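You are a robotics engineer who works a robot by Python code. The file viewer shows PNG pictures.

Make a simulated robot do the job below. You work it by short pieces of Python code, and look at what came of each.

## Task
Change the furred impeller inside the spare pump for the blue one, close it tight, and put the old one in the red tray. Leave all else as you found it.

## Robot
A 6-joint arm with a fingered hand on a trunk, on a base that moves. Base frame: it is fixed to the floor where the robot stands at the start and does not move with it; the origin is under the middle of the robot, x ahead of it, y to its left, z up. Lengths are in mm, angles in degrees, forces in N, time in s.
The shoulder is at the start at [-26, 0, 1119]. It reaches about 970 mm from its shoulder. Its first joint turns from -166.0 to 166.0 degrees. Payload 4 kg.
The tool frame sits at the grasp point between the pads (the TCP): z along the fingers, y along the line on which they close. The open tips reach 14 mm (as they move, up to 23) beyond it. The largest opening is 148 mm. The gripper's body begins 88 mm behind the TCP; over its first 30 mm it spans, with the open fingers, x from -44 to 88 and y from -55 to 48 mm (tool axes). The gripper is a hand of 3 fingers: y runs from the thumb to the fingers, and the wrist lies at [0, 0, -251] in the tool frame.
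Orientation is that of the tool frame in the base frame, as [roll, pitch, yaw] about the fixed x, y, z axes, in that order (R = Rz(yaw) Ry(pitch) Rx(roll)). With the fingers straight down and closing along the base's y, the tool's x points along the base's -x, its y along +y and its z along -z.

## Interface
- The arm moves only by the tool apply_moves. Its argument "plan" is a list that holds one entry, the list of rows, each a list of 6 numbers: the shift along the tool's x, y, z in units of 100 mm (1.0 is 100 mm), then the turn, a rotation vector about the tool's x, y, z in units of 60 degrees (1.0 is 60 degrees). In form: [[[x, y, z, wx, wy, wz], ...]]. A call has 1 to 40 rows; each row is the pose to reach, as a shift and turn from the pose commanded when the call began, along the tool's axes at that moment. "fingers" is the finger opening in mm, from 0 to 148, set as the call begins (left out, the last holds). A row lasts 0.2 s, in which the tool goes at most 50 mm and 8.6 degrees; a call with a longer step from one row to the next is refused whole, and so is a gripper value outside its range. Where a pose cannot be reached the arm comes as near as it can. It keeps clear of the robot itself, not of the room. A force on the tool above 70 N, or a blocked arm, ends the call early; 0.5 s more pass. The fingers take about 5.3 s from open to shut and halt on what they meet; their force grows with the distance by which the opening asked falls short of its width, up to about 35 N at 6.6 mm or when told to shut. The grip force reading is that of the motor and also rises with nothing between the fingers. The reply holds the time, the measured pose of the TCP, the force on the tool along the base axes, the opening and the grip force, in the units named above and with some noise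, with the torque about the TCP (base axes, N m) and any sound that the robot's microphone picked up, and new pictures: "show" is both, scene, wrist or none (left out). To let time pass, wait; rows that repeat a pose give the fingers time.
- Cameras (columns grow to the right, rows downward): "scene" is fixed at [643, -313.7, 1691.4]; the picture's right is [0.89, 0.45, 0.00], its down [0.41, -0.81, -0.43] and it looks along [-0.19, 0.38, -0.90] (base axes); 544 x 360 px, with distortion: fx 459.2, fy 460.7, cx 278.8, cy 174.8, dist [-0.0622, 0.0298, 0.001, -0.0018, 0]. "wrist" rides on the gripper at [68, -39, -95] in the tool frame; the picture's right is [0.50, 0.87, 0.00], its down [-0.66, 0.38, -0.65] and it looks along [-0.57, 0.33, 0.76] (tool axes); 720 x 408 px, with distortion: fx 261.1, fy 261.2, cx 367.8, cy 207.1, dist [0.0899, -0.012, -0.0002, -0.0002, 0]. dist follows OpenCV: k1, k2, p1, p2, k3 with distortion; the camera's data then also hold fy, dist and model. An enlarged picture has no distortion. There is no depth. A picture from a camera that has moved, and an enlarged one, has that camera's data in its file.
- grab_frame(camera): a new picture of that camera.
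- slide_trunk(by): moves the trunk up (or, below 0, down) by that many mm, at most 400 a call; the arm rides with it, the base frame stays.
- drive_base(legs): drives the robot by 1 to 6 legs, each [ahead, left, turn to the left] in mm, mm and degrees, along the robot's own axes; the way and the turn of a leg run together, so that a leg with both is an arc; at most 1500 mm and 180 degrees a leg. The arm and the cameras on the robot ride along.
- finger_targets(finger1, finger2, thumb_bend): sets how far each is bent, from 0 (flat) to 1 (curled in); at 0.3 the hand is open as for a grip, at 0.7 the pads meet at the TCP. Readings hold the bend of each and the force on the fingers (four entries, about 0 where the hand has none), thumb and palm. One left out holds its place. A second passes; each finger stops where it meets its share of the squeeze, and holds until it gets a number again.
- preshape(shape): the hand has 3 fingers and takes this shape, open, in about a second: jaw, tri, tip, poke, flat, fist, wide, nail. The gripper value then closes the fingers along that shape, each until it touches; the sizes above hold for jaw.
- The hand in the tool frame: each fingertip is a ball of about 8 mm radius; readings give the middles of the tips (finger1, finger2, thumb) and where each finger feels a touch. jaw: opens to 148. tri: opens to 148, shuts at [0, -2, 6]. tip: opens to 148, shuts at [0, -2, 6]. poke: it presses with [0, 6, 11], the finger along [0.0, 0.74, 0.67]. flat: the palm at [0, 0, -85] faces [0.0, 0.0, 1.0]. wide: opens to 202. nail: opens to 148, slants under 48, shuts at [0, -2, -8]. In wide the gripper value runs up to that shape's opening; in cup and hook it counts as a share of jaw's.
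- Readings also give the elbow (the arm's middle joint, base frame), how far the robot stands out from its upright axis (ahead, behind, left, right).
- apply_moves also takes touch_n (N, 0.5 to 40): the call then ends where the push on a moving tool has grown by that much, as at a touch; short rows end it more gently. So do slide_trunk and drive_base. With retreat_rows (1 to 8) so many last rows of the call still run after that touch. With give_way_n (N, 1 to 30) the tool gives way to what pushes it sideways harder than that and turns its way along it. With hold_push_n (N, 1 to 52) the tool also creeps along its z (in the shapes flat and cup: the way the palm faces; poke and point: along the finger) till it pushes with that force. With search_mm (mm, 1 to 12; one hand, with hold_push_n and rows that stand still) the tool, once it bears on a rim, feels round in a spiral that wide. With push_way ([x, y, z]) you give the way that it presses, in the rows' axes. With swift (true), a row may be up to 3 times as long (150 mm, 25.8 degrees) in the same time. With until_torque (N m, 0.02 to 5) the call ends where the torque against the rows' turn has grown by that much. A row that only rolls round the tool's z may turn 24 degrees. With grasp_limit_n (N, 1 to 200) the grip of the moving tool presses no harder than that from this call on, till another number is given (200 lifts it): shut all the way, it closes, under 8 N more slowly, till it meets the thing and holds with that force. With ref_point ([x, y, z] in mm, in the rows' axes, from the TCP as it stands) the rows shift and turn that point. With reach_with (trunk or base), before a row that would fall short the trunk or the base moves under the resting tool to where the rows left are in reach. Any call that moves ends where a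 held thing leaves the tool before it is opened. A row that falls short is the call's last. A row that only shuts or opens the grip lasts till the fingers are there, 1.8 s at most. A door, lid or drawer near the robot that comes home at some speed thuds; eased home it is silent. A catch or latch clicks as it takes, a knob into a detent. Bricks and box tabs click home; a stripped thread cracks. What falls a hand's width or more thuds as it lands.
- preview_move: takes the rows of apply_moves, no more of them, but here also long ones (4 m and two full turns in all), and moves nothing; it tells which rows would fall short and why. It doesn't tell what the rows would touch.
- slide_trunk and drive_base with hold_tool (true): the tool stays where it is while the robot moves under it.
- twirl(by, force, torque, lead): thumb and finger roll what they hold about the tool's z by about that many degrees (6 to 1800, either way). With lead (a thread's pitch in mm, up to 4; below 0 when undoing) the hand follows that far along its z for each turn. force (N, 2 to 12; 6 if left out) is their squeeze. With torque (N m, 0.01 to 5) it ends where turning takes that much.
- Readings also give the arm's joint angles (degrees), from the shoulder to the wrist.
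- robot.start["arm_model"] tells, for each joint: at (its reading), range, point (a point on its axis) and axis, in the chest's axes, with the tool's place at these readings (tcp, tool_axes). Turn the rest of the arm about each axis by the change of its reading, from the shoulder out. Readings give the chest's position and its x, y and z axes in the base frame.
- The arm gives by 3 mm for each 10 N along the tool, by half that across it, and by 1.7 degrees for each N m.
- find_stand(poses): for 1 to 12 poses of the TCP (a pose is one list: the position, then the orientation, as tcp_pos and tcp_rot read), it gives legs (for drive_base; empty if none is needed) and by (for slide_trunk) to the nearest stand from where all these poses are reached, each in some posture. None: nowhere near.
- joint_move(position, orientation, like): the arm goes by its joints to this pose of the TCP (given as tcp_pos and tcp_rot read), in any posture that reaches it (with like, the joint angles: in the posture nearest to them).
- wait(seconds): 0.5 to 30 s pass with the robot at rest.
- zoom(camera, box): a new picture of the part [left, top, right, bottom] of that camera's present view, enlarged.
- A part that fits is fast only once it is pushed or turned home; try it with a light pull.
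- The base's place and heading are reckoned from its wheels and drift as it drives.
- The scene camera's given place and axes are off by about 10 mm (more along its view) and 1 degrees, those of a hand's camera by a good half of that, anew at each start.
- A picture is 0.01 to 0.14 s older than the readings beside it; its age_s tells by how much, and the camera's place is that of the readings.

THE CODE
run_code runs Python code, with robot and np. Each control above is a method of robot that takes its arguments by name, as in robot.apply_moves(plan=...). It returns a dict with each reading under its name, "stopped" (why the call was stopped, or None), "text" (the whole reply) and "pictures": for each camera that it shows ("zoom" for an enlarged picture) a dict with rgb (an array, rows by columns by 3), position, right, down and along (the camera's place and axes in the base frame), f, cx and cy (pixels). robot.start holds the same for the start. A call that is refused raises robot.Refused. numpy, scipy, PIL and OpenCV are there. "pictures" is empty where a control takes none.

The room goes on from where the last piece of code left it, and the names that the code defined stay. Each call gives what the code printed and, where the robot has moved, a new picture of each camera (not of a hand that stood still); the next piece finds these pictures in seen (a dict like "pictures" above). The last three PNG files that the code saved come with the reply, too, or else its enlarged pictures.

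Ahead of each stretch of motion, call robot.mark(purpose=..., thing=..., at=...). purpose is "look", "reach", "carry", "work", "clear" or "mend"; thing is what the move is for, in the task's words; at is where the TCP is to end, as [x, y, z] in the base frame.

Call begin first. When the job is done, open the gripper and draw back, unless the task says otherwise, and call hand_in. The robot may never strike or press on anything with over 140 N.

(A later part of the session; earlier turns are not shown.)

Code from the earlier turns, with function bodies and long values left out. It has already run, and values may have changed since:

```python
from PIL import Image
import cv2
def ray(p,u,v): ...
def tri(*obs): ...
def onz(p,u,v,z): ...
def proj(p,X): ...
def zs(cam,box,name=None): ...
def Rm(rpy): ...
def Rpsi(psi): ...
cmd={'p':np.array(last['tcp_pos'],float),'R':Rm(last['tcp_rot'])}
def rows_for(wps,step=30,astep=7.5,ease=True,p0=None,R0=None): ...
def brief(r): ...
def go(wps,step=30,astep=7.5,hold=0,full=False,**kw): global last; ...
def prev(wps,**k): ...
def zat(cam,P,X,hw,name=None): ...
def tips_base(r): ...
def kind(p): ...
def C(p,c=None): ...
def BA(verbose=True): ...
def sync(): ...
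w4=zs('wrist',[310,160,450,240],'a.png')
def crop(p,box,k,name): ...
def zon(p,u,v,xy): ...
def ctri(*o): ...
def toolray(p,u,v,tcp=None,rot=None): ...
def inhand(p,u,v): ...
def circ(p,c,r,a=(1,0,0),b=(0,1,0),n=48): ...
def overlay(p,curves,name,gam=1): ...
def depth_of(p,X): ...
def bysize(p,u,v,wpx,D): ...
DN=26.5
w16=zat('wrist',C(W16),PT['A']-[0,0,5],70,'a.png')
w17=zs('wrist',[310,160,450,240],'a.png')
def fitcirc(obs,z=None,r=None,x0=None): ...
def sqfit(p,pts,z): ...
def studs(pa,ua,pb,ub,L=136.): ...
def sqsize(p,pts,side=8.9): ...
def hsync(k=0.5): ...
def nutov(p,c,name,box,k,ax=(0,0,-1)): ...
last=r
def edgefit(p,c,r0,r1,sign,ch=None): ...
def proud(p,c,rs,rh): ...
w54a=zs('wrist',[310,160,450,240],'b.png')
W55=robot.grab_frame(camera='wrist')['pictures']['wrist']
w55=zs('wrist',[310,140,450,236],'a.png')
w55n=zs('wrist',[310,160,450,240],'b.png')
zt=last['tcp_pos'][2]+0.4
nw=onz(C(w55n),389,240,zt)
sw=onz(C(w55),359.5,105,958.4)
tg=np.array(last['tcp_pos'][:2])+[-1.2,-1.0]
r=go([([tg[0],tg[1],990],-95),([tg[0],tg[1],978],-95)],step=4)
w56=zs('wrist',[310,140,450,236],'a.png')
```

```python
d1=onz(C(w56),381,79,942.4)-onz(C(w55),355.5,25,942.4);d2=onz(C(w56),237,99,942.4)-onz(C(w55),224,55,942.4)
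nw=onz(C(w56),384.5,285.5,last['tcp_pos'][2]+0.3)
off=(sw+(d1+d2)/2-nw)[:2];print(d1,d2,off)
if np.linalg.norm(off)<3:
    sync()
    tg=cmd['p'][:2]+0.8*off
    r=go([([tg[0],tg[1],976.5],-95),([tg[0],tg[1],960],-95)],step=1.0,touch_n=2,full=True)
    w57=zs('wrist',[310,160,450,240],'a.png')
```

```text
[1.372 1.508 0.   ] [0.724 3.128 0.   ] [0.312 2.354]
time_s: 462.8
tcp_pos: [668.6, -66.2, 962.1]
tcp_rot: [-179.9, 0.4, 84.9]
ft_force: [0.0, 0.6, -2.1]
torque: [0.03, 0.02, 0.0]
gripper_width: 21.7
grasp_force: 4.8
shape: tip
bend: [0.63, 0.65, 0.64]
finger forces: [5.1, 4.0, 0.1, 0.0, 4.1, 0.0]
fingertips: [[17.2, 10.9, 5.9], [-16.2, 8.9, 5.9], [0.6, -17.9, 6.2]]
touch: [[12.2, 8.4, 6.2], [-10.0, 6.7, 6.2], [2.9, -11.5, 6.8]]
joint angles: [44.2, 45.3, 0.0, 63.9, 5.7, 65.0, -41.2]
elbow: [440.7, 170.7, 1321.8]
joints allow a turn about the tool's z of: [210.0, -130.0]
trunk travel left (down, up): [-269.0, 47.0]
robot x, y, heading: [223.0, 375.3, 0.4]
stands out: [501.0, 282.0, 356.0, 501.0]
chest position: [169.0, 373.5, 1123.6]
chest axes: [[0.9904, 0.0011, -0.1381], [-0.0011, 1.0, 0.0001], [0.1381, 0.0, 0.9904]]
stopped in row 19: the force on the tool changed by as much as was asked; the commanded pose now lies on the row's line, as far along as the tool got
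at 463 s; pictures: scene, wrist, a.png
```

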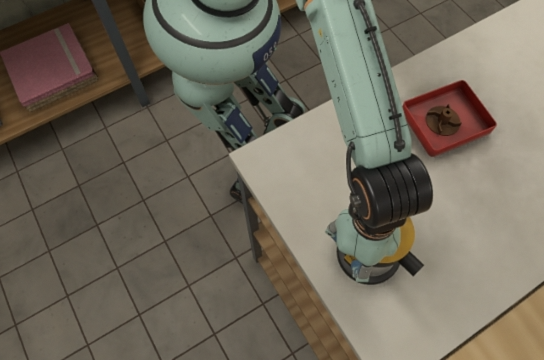

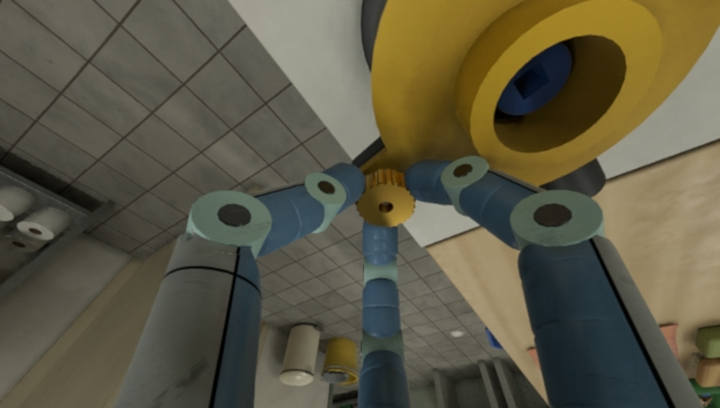

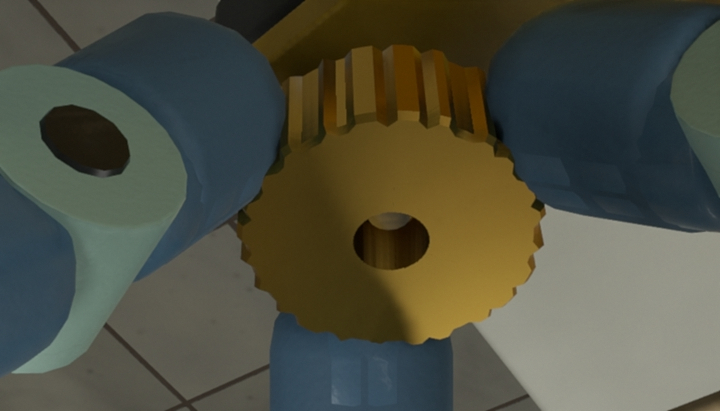

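```python
robot.mark(purpose="work",thing="second cover nut of the pump",at=[670,-66.5,958])
r=robot.twirl(by=1260,lead=1.0,force=5,torque=0.15);last=r;print(r['text'])
w58=zs('wrist',[310,160,450,240],'a.png')
s58=zs('scene',[325,180,445,290],'c.png')
```

```text
time_s: 523.1
tcp_pos: [673.5, -65.9, 957.4]
tcp_rot: [179.7, 0.0, -95.4]
ft_force: [0.8, -0.5, -0.6]
mean force: [-0.14, 0.0, -0.05]
torque: [0.01, 0.02, -0.02]
gripper_width: 29.6
grasp_force: 0.1
shape: tip
bend: [0.62, 0.62, 0.62]
finger forces: [0.0, 0.0, 0.0, 0.1, 0.1, 0.0]
fingertips: [[19.2, 12.1, 6.1], [-19.6, 11.6, 6.5], [-0.3, -23.2, 5.4]]
joint angles: [44.0, 46.1, 0.0, 63.2, 5.8, 65.2, 139.3]
elbow: [443.7, 168.5, 1317.7]
trunk travel left (down, up): [-269.0, 47.0]
robot x, y, heading: [223.0, 375.3, 0.4]
stands out: [513.0, 282.0, 357.0, 539.0]
chest position: [168.9, 373.6, 1123.6]
chest axes: [[0.9904, 0.0011, -0.138], [-0.0011, 1.0, 0.0], [0.138, 0.0002, 0.9904]]
fingers rolled: 1260.0
strokes: 8
at 523 s; pictures: scene, wrist, a.png, c.png
```

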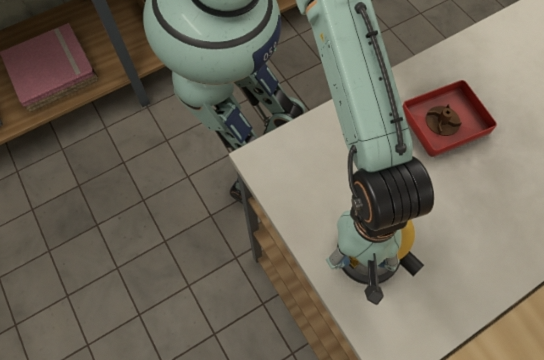

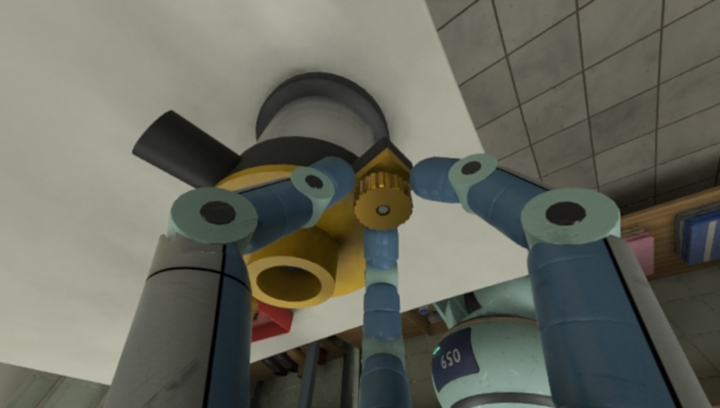

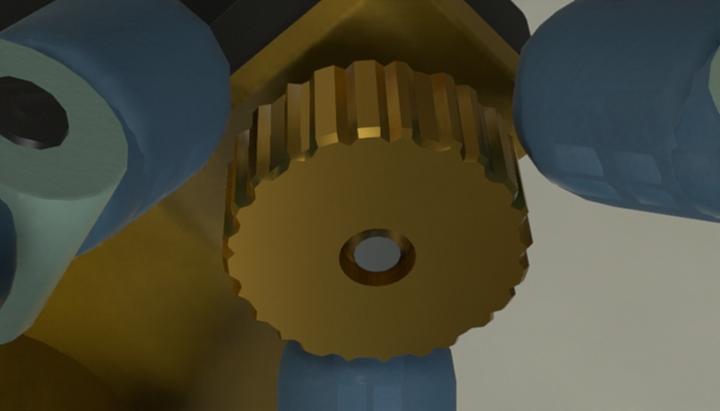

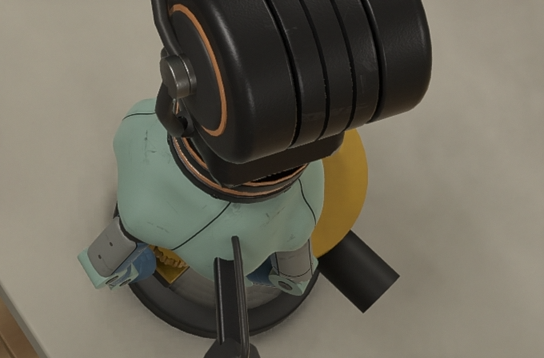

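```python
print(proud(w58,(377.5,255),24,38),bysize(w58,377.5,257,304,DN))
print('start A wrist',proud(w17,(367.5,230.5),24,38),'start B wrist',proud(w4,(364,239),24,38))
def roll(total,step,shift=(0,0,0),dz=0,first=None,hold=0,**kw):
    global last
    s=np.sign(total);a=[] if first is None else [first*s]
    a0=0 if first is None else first
    n=int(np.ceil((abs(total)-a0)/step));a+=[s*(a0+(abs(total)-a0)*(i+1)/n) for i in range(n)]
    rows=[[shift[0]/100,shift[1]/100,(shift[2]+dz*x/total)/100,0,0,float(x)/60] for x in a];rows+=[rows[-1]]*hold
    print(robot.preview_move(plan=[rows])['text'].split('\n')[0])
    r=robot.apply_moves(plan=[rows],**kw);last=r;sync();print(r['text']);return r
r=roll(-255,22,shift=(0,0,-1.0),first=6,fingers=35)
w59=zs('wrist',[310,160,450,240],'a.png')
```

```text
(-0.406, array([-0.32, -3.08]), array([35. , 46.6]), array([57.9, 76.7]), array([671.021, -65.682, 958.4  ])) (array([671.06 , -65.826, 958.59 ]), array([ 0.156,  2.442, -1.177]))
start A wrist (-0.548, array([ 0.01, -4.06]), array([45.4, 47.9]), array([58.4, 77.4]), array([671.477, -58.353, 958.4  ])) start B wrist (-0.474, array([-0.16, -3.52]), array([45.4, 47.7]), array([61.2, 75.7]), array([728.4  ,  64.593, 958.4  ]))
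every row is in reach
time_s: 526.2
tcp_pos: [672.7, -66.1, 958.0]
tcp_rot: [-179.9, -0.4, 159.9]
ft_force: [0.1, 0.9, 0.1]
torque: [-0.05, 0.0, 0.02]
gripper_width: 34.5
grasp_force: 0.1
shape: tip
bend: [0.61, 0.6, 0.61]
finger forces: [0.0, 0.1, 0.1, 0.0, 0.0, 0.0]
fingertips: [[21.9, 12.2, 6.1], [-21.3, 13.3, 6.0], [-0.4, -26.4, 6.4]]
joint angles: [44.0, 46.1, 0.0, 62.9, 5.8, 65.6, -115.9]
elbow: [443.7, 168.5, 1317.7]
joints allow a turn about the tool's z of: [280.0, -50.0]
trunk travel left (down, up): [-269.0, 47.0]
robot x, y, heading: [223.0, 375.3, 0.4]
stands out: [513.0, 282.0, 357.0, 507.0]
chest position: [169.0, 373.7, 1123.6]
chest axes: [[0.9904, 0.0011, -0.1381], [-0.0011, 1.0, 0.0], [0.1381, 0.0002, 0.9904]]
at 526 s; pictures: scene, wrist, a.png
```

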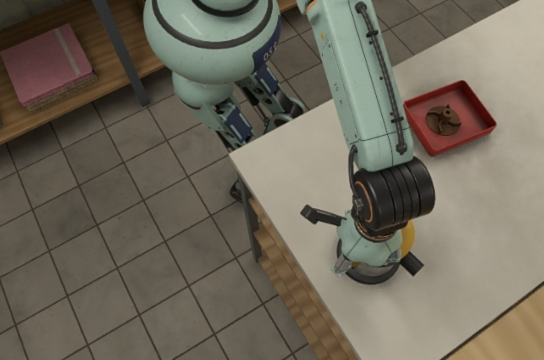

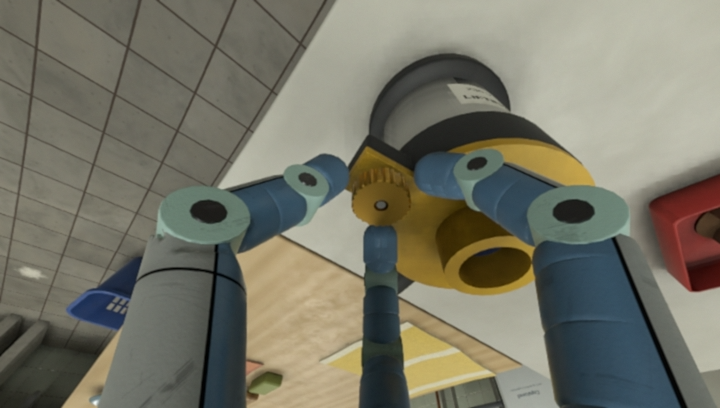

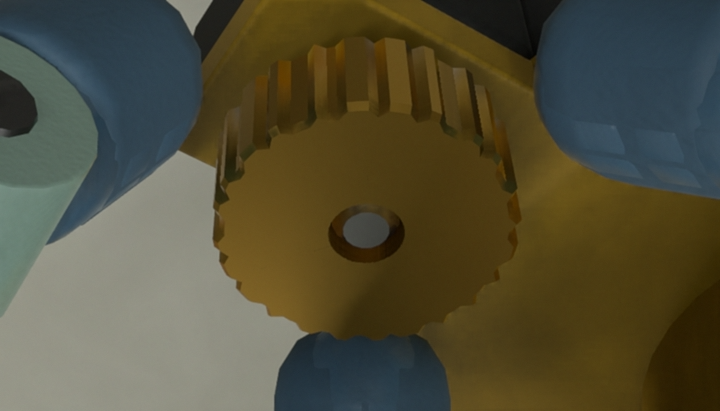

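```python
X,_=bysize(w59,367,234,303,DN);print(X)
r=go([([671.7,-66.1,958.0],cmd['R'])],hold=4,fingers=0,grasp_limit_n=10)
w60a=zs('wrist',[310,160,450,240],'b.png')
if r['gripper_width']>19 and np.linalg.norm(r['ft_force'])<6:
    r=roll(165,12,until_torque=0.15,hold=2)
w60=zs('wrist',[310,160,450,240],'a.png')
s60=zs('scene',[325,180,445,290],'c.png')
```

```text
[672.294 -67.576 958.085]
{'stopped': None, 'time_s': 527.9, 'tcp_pos': [671.2, -65.9, 958.8], 'tcp_rot': [-179.9, -0.3, 159.6], 'ft_force': [0.6, -0.8, 0.3], 'torque': [-0.02, -0.01, 0.05], 'gripper_width': 21.1, 'grasp_force': 9.5, 'finger forces': [7.7, 9.4, 0.0, 0.0, 10.3, 0.0], 'fingertips': [[15.9, 9.0, 4.3], [-16.1, 10.1, 6.0], [0.0, -18.4, 6.7]], 'joint angles': [44.0, 45.9, 0.0, 63.3, 5.8, 65.3, -115.8]}
every row is in reach
time_s: 529.7
tcp_pos: [670.9, -66.0, 958.8]
tcp_rot: [179.9, -0.4, 96.4]
ft_force: [0.3, -1.4, 0.5]
torque: [0.19, -0.05, -0.2]
gripper_width: 21.4
grasp_force: 10.2
shape: tip
bend: [0.65, 0.65, 0.64]
finger forces: [16.8, 9.3, 0.0, 0.1, 10.4, 0.0]
fingertips: [[15.0, 10.8, 5.5], [-16.1, 10.1, 6.0], [0.0, -18.4, 6.7]]
touch: [[12.0, 7.5, 4.4], [-10.9, 5.0, 6.3], [0.3, -11.6, 6.1]]
joint angles: [44.3, 46.1, 0.0, 63.2, 6.4, 65.5, -53.0]
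elbow: [441.2, 170.2, 1318.7]
joints allow a turn about the tool's z of: [220.0, -120.0]
trunk travel left (down, up): [-269.0, 47.0]
robot x, y, heading: [223.0, 375.3, 0.4]
stands out: [502.0, 282.0, 356.0, 499.0]
chest position: [169.0, 373.5, 1123.6]
chest axes: [[0.9904, 0.0012, -0.1381], [-0.0012, 1.0, 0.0002], [0.1381, 0.0, 0.9904]]
stopped in row 7: the torque grew by the amount asked; the commanded pose is now the measured one
at 530 s; pictures: scene, wrist, b.png, a.png, c.png
```

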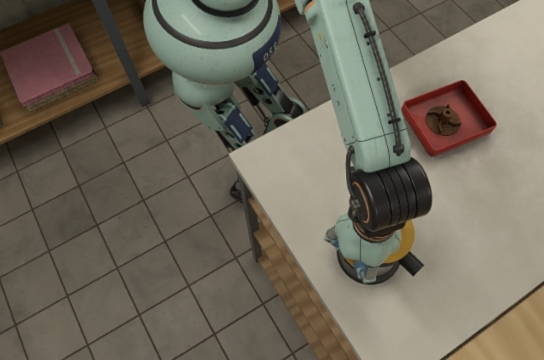

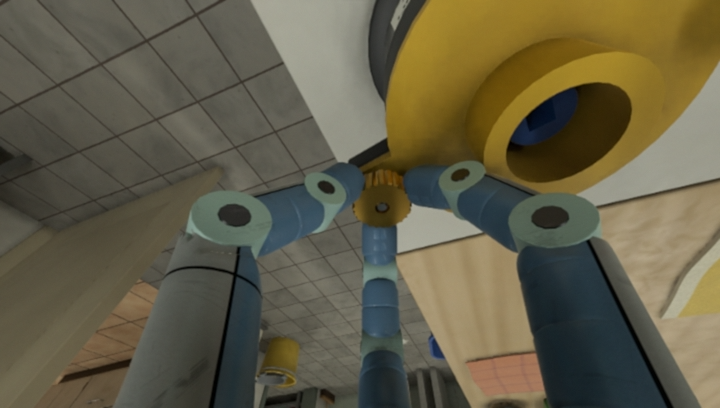

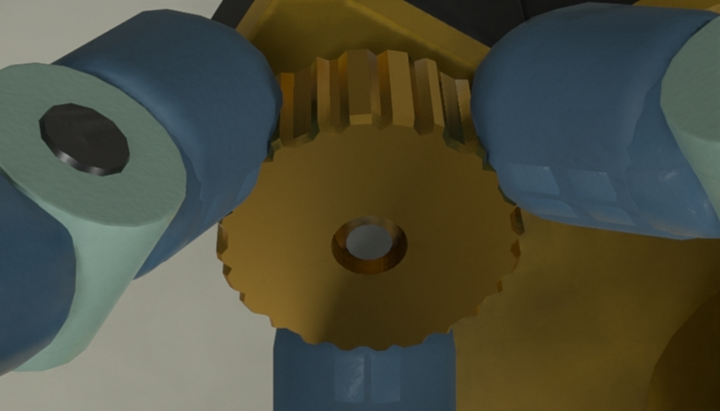

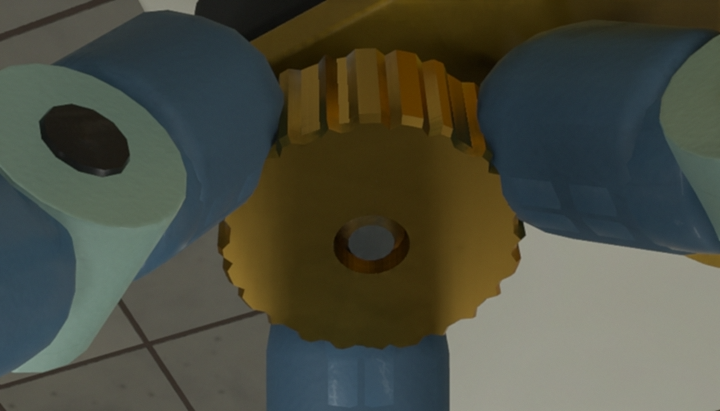

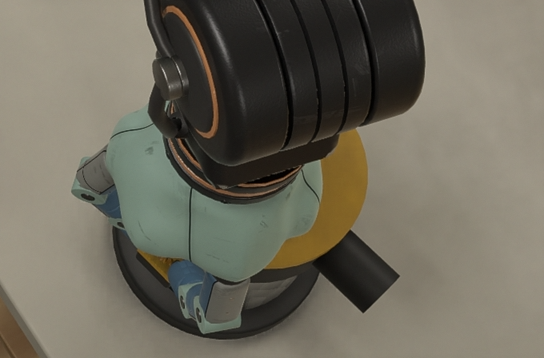

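```python
robot.mark(purpose="work",thing="second cover nut of the pump",at=[671.2,-66.3,960.8])
r=go([(cmd['p'],cmd['R'])],fingers=31)
print(r['tcp_pos'])
w61a=zs('wrist',[310,160,450,240],'c.png')
r=go([([671.2,-66.3,960.9],Rpsi(-83.6))],hold=1)
w61=zs('wrist',[310,160,450,240],'a.png')
```

```text
{'stopped': None, 'time_s': 531.0, 'tcp_pos': [669.3, -67.9, 959.3], 'tcp_rot': [180.0, -0.2, 96.5], 'ft_force': [-1.0, -4.8, -0.3], 'torque': [0.11, -0.01, -0.05], 'gripper_width': 29.3, 'grasp_force': 0.0, 'finger forces': [14.1, 0.0, 0.1, 0.0, 0.0, 0.1], 'fingertips': [[17.1, 12.6, 4.4], [-20.0, 10.7, 6.0], [-0.3, -21.8, 5.6]], 'joint angles': [44.3, 46.0, 0.0, 63.2, 6.2, 65.4, -53.1]}
[669.3, -67.9, 959.3]
{'stopped': None, 'time_s': 531.8, 'tcp_pos': [671.4, -68.4, 960.2], 'tcp_rot': [-179.8, 0.4, 96.4], 'ft_force': [-1.3, -5.3, 1.4], 'torque': [0.1, -0.04, -0.03], 'gripper_width': 29.7, 'grasp_force': 0.0, 'finger forces': [6.7, 0.1, 0.0, 0.0, 0.1, 0.0], 'fingertips': [[18.4, 13.5, 4.5], [-20.0, 10.7, 6.0], [-0.3, -21.8, 5.6]], 'joint angles': [44.1, 45.8, 0.0, 63.3, 5.6, 65.2, -52.5]}
at 532 s; pictures: scene, wrist, c.png, a.png
```

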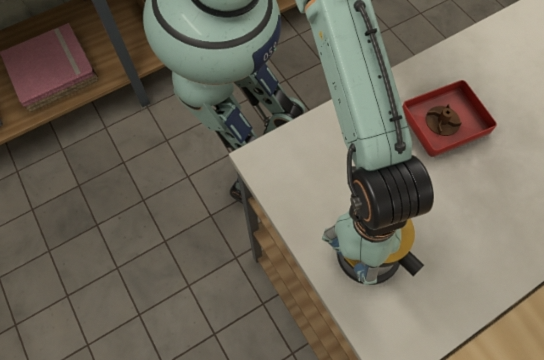

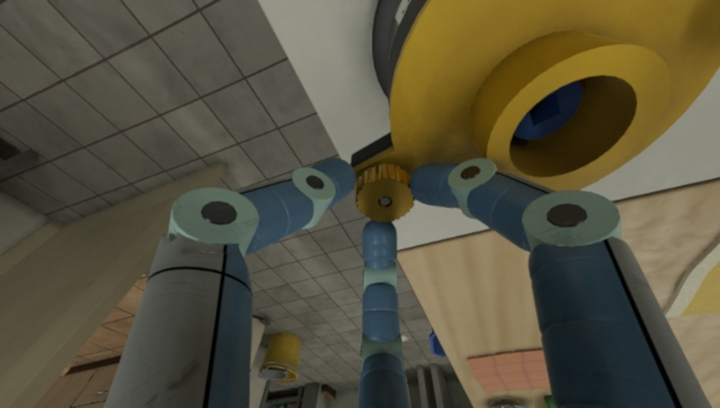

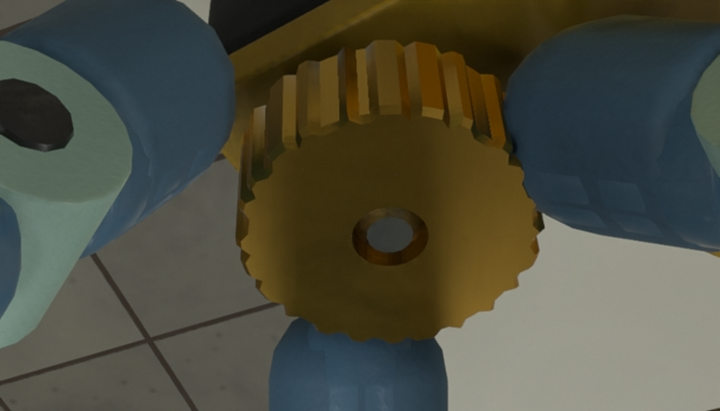

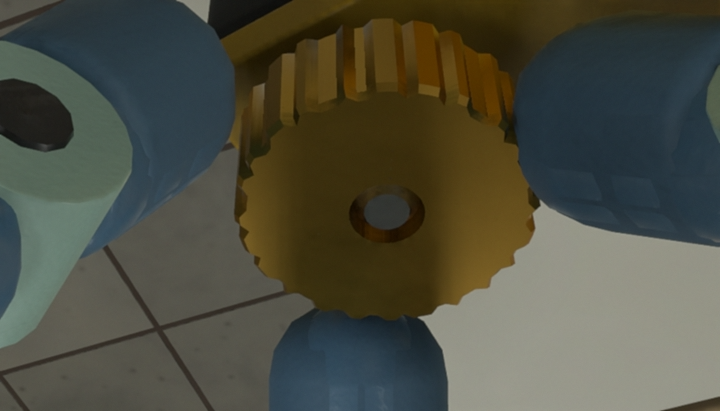

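```python
print(last.get('touch'))
r=go([([671.2,-66.3,960.6],Rpsi(-83.6))],hold=3,fingers=0,grasp_limit_n=10)
w62a=zs('wrist',[310,160,450,240],'b.png')
if r['gripper_width']>19 and np.linalg.norm(r['ft_force'])<6:
    r=roll(90,8,until_torque=0.18,hold=2)
w62=zs('wrist',[310,160,450,240],'a.png')
s62=zs('scene',[325,180,445,290],'c.png')
```

```text
[[39.9, 23.0, -4.5], None, None]
{'stopped': None, 'time_s': 533.4, 'tcp_pos': [671.7, -67.9, 959.9], 'tcp_rot': [-179.6, 0.5, 96.5], 'ft_force': [-1.3, -3.9, -0.7], 'torque': [-0.04, 0.03, -0.02], 'gripper_width': 22.2, 'grasp_force': 9.7, 'finger forces': [7.3, 8.7, 0.1, 0.0, 9.4, 0.1], 'fingertips': [[16.6, 12.0, 5.1], [-15.8, 9.2, 6.3], [0.6, -17.9, 6.3]], 'joint angles': [44.0, 45.7, 0.0, 63.4, 5.4, 65.1, -52.4]}
every row is in reach
time_s: 536.2
tcp_pos: [669.4, -66.8, 960.3]
tcp_rot: [179.6, 0.4, 6.9]
ft_force: [-2.3, 2.4, -0.2]
mean force: [-2.78, 1.98, 0.16]
torque: [0.05, 0.02, 0.05]
gripper_width: 22.2
grasp_force: 10.3
shape: tip
bend: [0.64, 0.65, 0.65]
finger forces: [6.1, 8.6, 0.1, 0.0, 11.6, 0.0]
fingertips: [[15.6, 11.7, 3.8], [-14.8, 7.5, 5.8], [0.6, -17.9, 6.3]]
touch: [[13.2, 6.9, 3.8], [-10.7, 5.4, 6.3], [0.1, -13.0, 6.3]]
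joint angles: [44.0, 45.6, 0.0, 63.8, 5.5, 65.0, 37.1]
elbow: [440.2, 169.5, 1323.9]
joints allow a turn about the tool's z of: [130.0, -210.0]
trunk travel left (down, up): [-269.0, 47.0]
robot x, y, heading: [223.0, 375.3, 0.4]
stands out: [534.0, 282.0, 357.0, 496.0]
chest position: [169.6, 373.9, 1123.3]
chest axes: [[0.9905, 0.0011, -0.1377], [-0.0012, 1.0, -0.0002], [0.1377, 0.0003, 0.9905]]
at 536 s; pictures: scene, wrist, b.png, a.png, c.png
```

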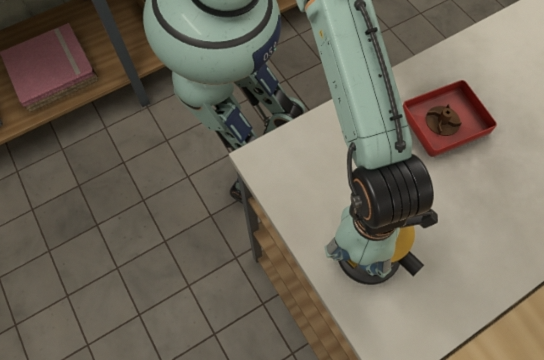

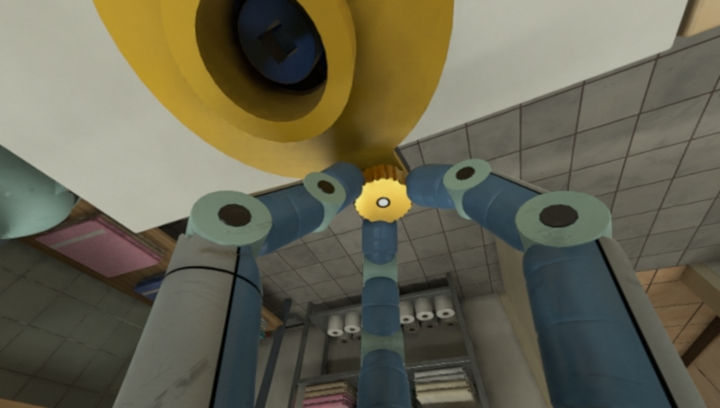

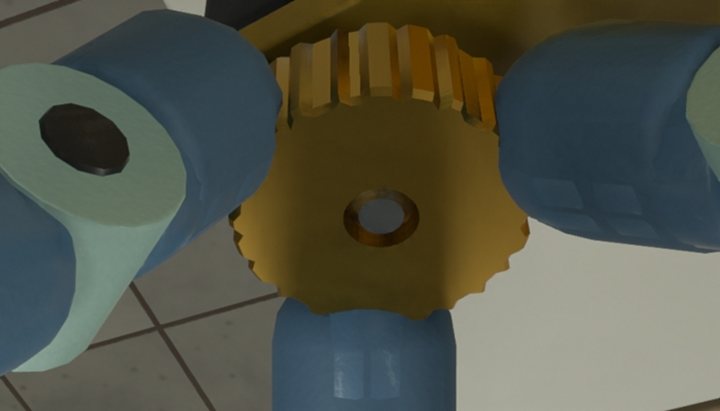

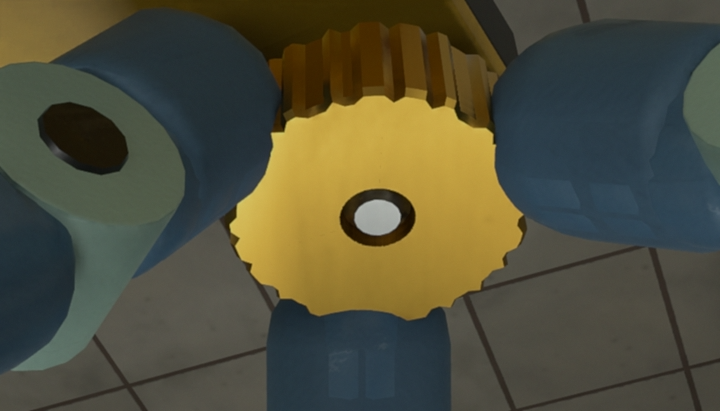

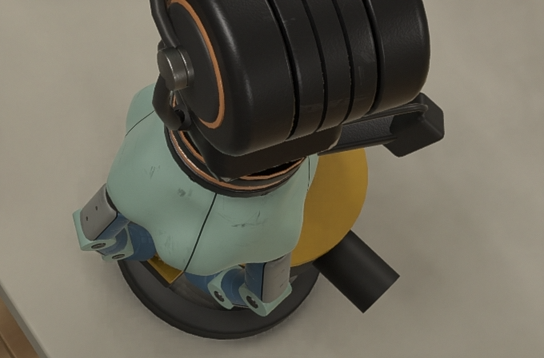

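```python
print(proud(w62,(377.5,217),24,38))
r=go([(cmd['p'],cmd['R'])],fingers=30)
sync()
r=go([([671.2,-66.6,958.3],-114)],astep=8)
w63=zs('wrist',[310,160,450,240],'a.png')
```

```text
(-0.0, array([-0.06,  0.  ]), array([35.8, 46.6]), array([57.7, 75.6]), array([671.505, -66.426, 958.4  ]))
{'stopped': None, 'time_s': 537.4, 'tcp_pos': [672.0, -66.8, 961.4], 'tcp_rot': [179.5, 0.3, 6.8], 'ft_force': [0.2, 0.6, -0.3], 'torque': [-0.01, 0.03, -0.02], 'gripper_width': 27.8, 'grasp_force': 0.2, 'finger forces': [0.0, 0.0, 0.1, 0.0, 0.1, 0.0], 'fingertips': [[19.3, 11.9, 6.2], [-20.1, 10.7, 6.6], [0.7, -22.5, 5.7]], 'joint angles': [44.0, 45.5, 0.0, 63.8, 5.5, 64.9, 37.2]}
{'stopped': None, 'time_s': 539.6, 'tcp_pos': [670.6, -67.2, 958.0], 'tcp_rot': [179.8, -0.2, 66.1], 'ft_force': [0.6, 0.5, 0.6], 'torque': [-0.01, -0.01, -0.03], 'gripper_width': 28.1, 'grasp_force': 0.0, 'finger forces': [0.0, 0.0, 0.0, 0.0, 0.1, 0.0], 'fingertips': [[20.2, 12.2, 6.2], [-20.1, 11.3, 6.5], [0.7, -22.5, 5.7]], 'joint angles': [44.3, 45.8, 0.0, 63.9, 6.4, 64.6, -22.6]}
at 540 s; pictures: scene, wrist, a.png
```

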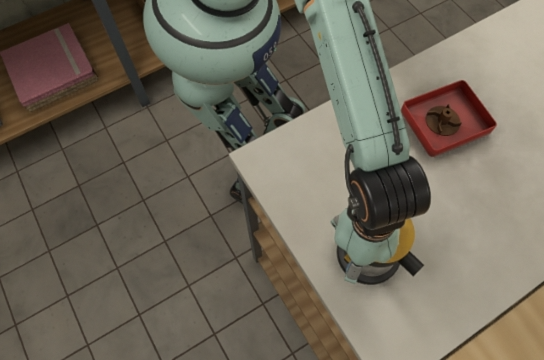

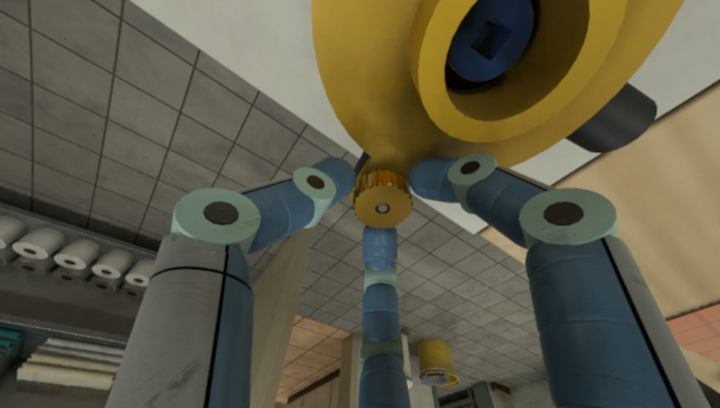

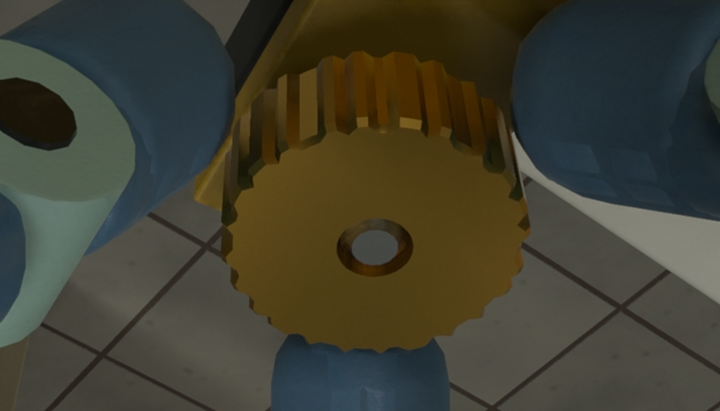

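```python
r=go([(cmd['p'],cmd['R'])],hold=2,fingers=0,grasp_limit_n=12)
w64a=zs('wrist',[310,160,450,240],'b.png')
if r['gripper_width']>19 and np.linalg.norm(r['ft_force'])<6:
    r=roll(62,3,until_torque=0.25,hold=2)
w64=zs('wrist',[310,160,450,240],'a.png')
s64=zs('scene',[325,180,445,290],'c.png')
```

```text
{'stopped': None, 'time_s': 540.7, 'tcp_pos': [671.4, -66.9, 957.7], 'tcp_rot': [179.8, -0.1, 65.8], 'ft_force': [-1.7, 2.0, 0.0], 'torque': [-0.03, 0.0, -0.02], 'gripper_width': 20.1, 'grasp_force': 11.3, 'finger forces': [10.3, 11.0, 0.0, 0.0, 12.5, 0.0], 'fingertips': [[15.7, 9.1, 5.0], [-16.1, 9.3, 6.0], [-0.3, -17.8, 6.7]], 'joint angles': [44.3, 45.8, 0.0, 64.0, 6.4, 64.6, -22.4]}
every row is in reach
time_s: 545.4
tcp_pos: [671.8, -66.4, 957.5]
tcp_rot: [-179.8, -0.1, 4.0]
ft_force: [2.5, 2.0, -0.1]
mean force: [2.15, 1.71, -0.36]
torque: [-0.01, -0.04, 0.12]
gripper_width: 20.3
grasp_force: 11.6
shape: tip
bend: [0.64, 0.65, 0.65]
finger forces: [12.6, 10.9, 0.0, 0.1, 12.0, 0.0]
fingertips: [[16.5, 7.9, 6.5], [-14.8, 8.9, 6.0], [0.7, -16.8, 6.5]]
touch: [[11.7, 7.1, 6.4], [-11.2, 7.2, 5.9], [-0.8, -13.2, 5.5]]
joint angles: [44.2, 45.9, 0.0, 63.9, 6.4, 64.8, 39.4]
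elbow: [440.0, 171.6, 1322.1]
joints allow a turn about the tool's z of: [130.0, -210.0]
trunk travel left (down, up): [-269.0, 47.0]
robot x, y, heading: [223.0, 375.3, 0.4]
stands out: [537.0, 282.0, 357.0, 498.0]
chest position: [170.6, 374.0, 1123.9]
chest axes: [[0.9904, 0.0011, -0.1382], [-0.0011, 1.0, -0.0001], [0.1382, 0.0003, 0.9904]]
at 545 s; pictures: scene, wrist, b.png, a.png, c.png
```

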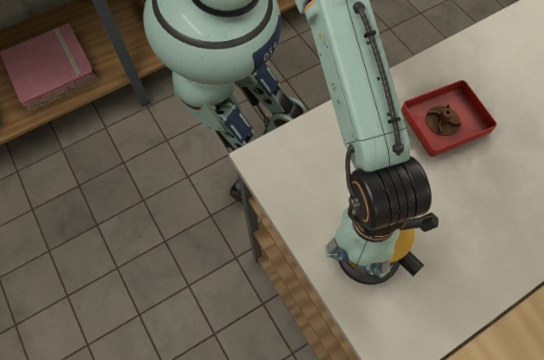

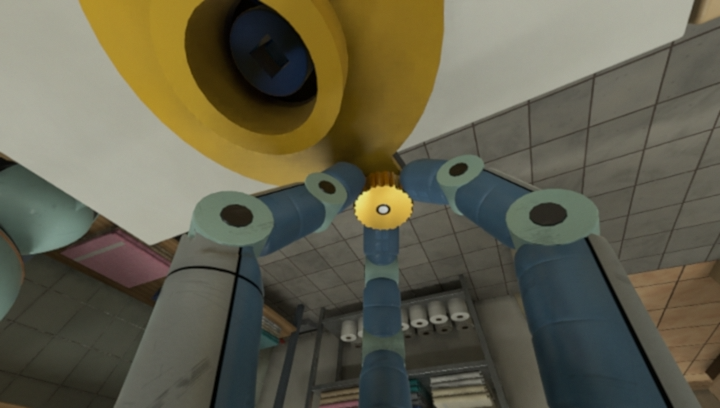

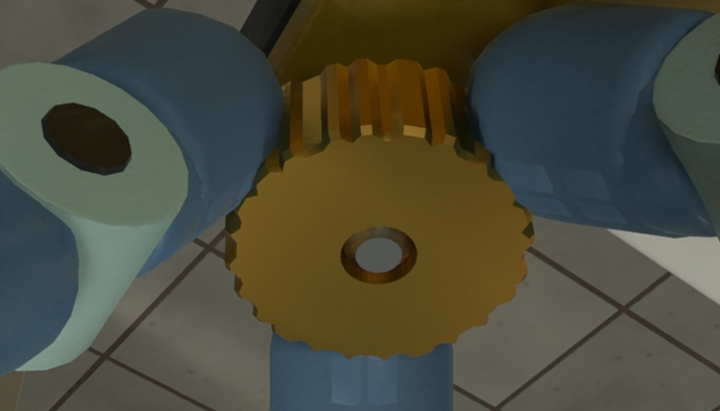

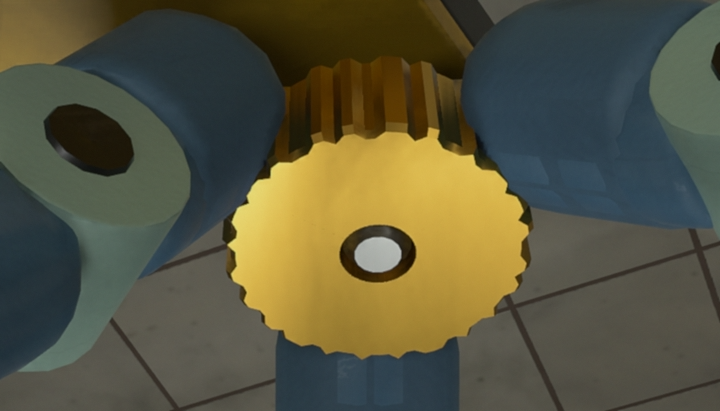

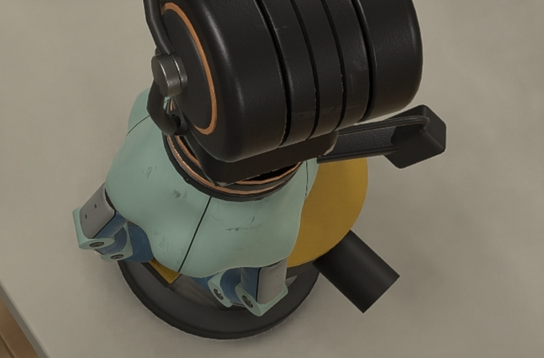

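```python
def proud2(p,c,name=None):
    im=cv2.GaussianBlur(p['rgb'].astype(np.float32),(0,0),0.8)
    ref=im[int(c[1])-5:int(c[1])+6,int(c[0])-5:int(c[0])+6].mean((0,1))
    q=dict(p);dd=np.linalg.norm(im-ref,axis=2);q['rgb']=np.dstack([np.minimum(dd,14)]*3)
    s,ss=edgefit(q,c,12,27,1,0);h,hs=edgefit(p,c,26,46,1,0)
    X=onz(C(p),*h,958.4);e=proj(C(p),X+[0,0,1])-proj(C(p),X)
    return round(float((s-h)@e/(e@e)),3),s.round(1),h.round(1),ss.round(1),hs.round(1)
for n,p,c in [('w4',w4,(364,240)),('w17',w17,(367.5,231)),('w16',w16,(369.5,216.5)),('w58',w58,(377.5,254)),('w62',w62,(377.5,217)),('w63',w63,(374.5,247)),('w64',w64,(378.5,254.5))]: print(n,proud2(p,c))
print(proud(w64,(378.5,254),24,38))
g=robot.grab_frame(camera='wrist');print(g.keys())
crop(w17,(317,191,417,271),7,'a.png');crop(w64,(328,214,428,294),7,'b.png')
```

```text
w4 (-0.043, array([363.5, 239. ]), array([363.7, 239.4]), array([33.1, 44.1]), array([56.8, 77. ]))
w17 (-0.032, array([365.6, 230.9]), array([366.4, 231.1]), array([34.2, 45.7]), array([58.1, 77.5]))
w16 (0.025, array([369.3, 216.4]), array([369. , 216.2]), array([31.8, 38.2]), array([55.4, 66.5]))
w58 (-0.415, array([376.4, 253.7]), array([377. , 256.8]), array([32.4, 44.1]), array([58. , 76.7]))
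w62 (-0.084, array([377.2, 216.4]), array([377.2, 217.1]), array([32.6, 43.8]), array([57.7, 75.6]))
w63 (-0.035, array([374.4, 247. ]), array([374.5, 247.2]), array([32.9, 44.1]), array([57.9, 76.6]))
w64 (0.067, array([377.9, 253.6]), array([377.3, 253.2]), array([32.7, 44.1]), array([57.6, 76.6]))
(0.141, array([0.  , 1.07]), array([35.6, 47.3]), array([57.7, 76.5]), array([670.756, -67.15 , 958.4  ]))
dict_keys(['stopped', 'text', 'taken', 'pictures'])
at 545 s; pictures: a.png, b.png
```

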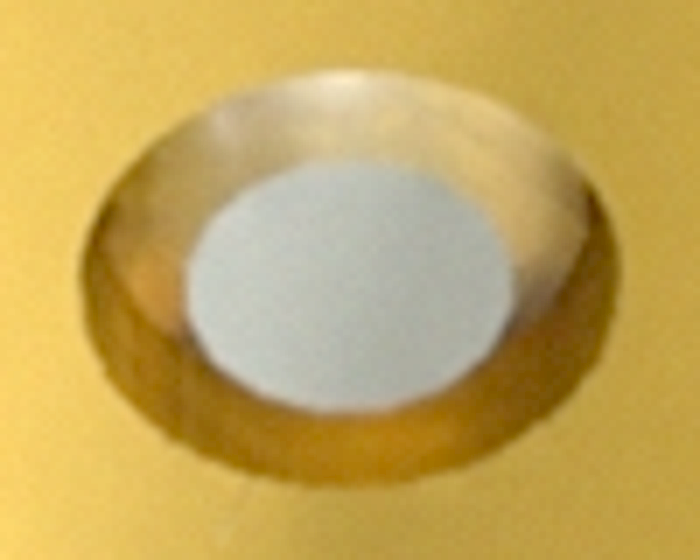

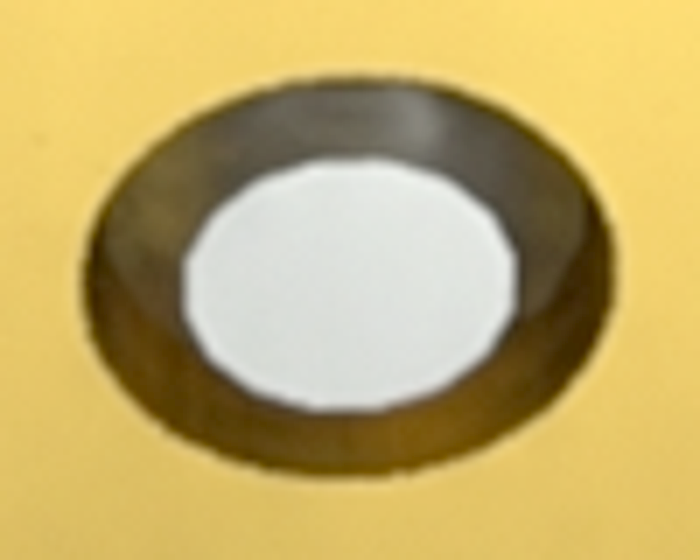

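```python
r=roll(10,1.5,until_torque=0.14,hold=3)
w65=zs('wrist',[310,160,450,240],'a.png')
s65=zs('scene',[325,180,445,290],'c.png')
```

```text
every row is in reach
time_s: 547.6
tcp_pos: [670.3, -64.4, 956.5]
tcp_rot: [-180.0, -0.1, -6.0]
ft_force: [4.0, 1.4, 0.2]
mean force: [3.29, 1.89, -0.02]
torque: [0.04, -0.02, 0.05]
gripper_width: 19.9
grasp_force: 12.3
shape: tip
bend: [0.65, 0.65, 0.65]
finger forces: [10.7, 12.1, 0.1, 0.0, 13.4, 0.1]
fingertips: [[14.8, 10.0, 5.0], [-17.0, 8.0, 6.6], [-0.1, -18.4, 6.0]]
touch: [[9.2, 8.6, 4.2], [-12.4, 5.8, 6.8], [-0.6, -12.8, 5.7]]
joint angles: [44.2, 45.8, 0.0, 63.9, 6.4, 64.6, 49.4]
elbow: [440.5, 168.9, 1322.0]
joints allow a turn about the tool's z of: [120.0, -220.0]
trunk travel left (down, up): [-269.0, 47.0]
robot x, y, heading: [223.0, 375.3, 0.4]
stands out: [544.0, 282.0, 357.0, 497.0]
chest position: [170.7, 374.0, 1123.9]
chest axes: [[0.9904, 0.0011, -0.1384], [-0.0011, 1.0, -0.0002], [0.1384, 0.0003, 0.9904]]
at 548 s; pictures: scene, wrist, a.png, c.png
```

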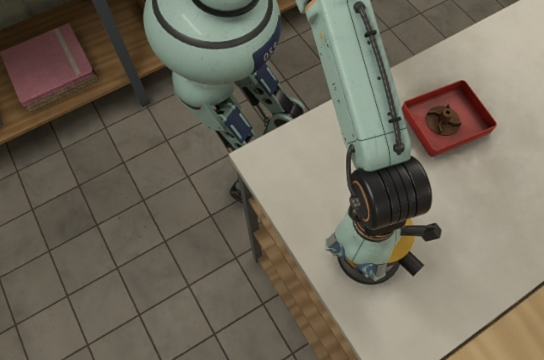

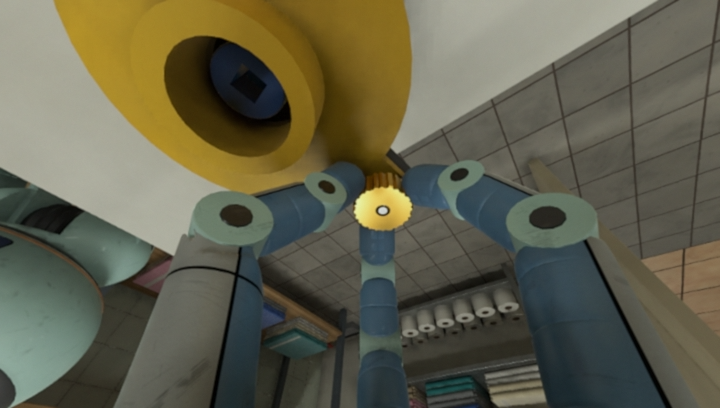

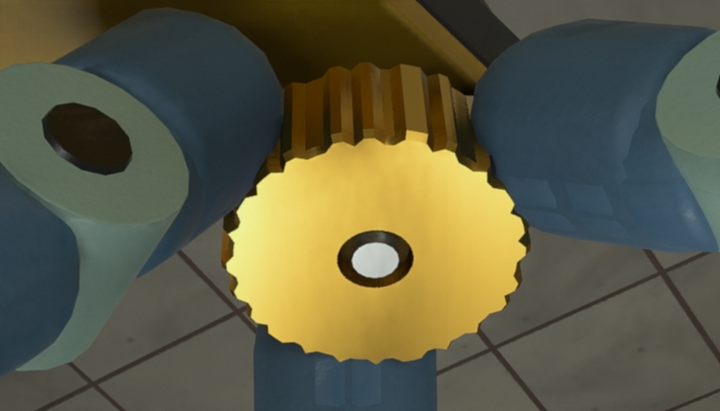

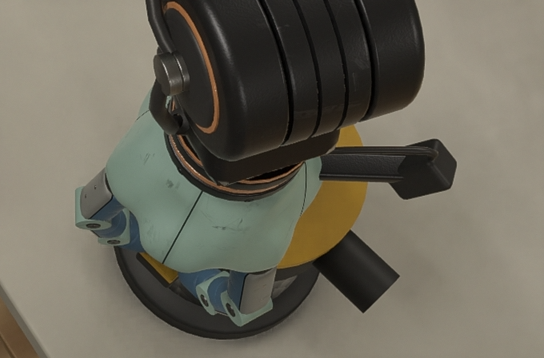

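```python
from scipy.ndimage import map_coordinates
print('w62',proud(w62,(377.5,217),24,38)[:2]);print('w64',proud(w64,(378.5,254),24,38)[:2]);print('w65',proud(w65,(375,259),24,38)[:2])
for i in range(3): print(proud(zs('wrist',[310,160,450,240]),(375,259),24,38)[:2])
def unwrap(p,c):
    h,_=edgefit(p,c,26,46,1,0);X,_=bysize(p,h[0],h[1],303,DN);q=C(p)
    th=np.radians(np.arange(0,360,0.25))
    def samp(P):
        d=P-q['position'];z=d@q['along'];u=q['cx']+q['f']*(d@q['right'])/z;v=q['cy']+q['f']*(d@q['down'])/z
        return np.dstack([map_coordinates(p['rgb'][...,k].astype(float),[v,u],order=1) for k in range(3)])
    rs=np.arange(11,14.5,0.04)[:,None]
    top=samp(X+np.dstack([rs*np.cos(th),rs*np.sin(th),0*rs*th]))
    return (255*(top/top.max())**0.7).astype(np.uint8)
U=[unwrap(*a) for a in [(w62,(377.5,217)),(w63,(374.5,247)),(w64a,(379,255)),(w64,(378.5,254)),(w65,(375,259))]]
Image.fromarray(np.vstack(U)).save('a.png')
crop(w64,(210,40,550,380),3,'b.png');crop(w65,(207,45,547,385),3,'c.png')
```

```text
w62 (-0.0, array([-0.06,  0.  ]))
w64 (0.141, array([0.  , 1.07]))
w65 (0.182, array([0.01, 1.38]))
(0.181, array([0.01, 1.37]))
(0.178, array([-0.  ,  1.35]))
(0.182, array([0.03, 1.38]))
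at 548 s; pictures: a.png, b.png, c.png
```

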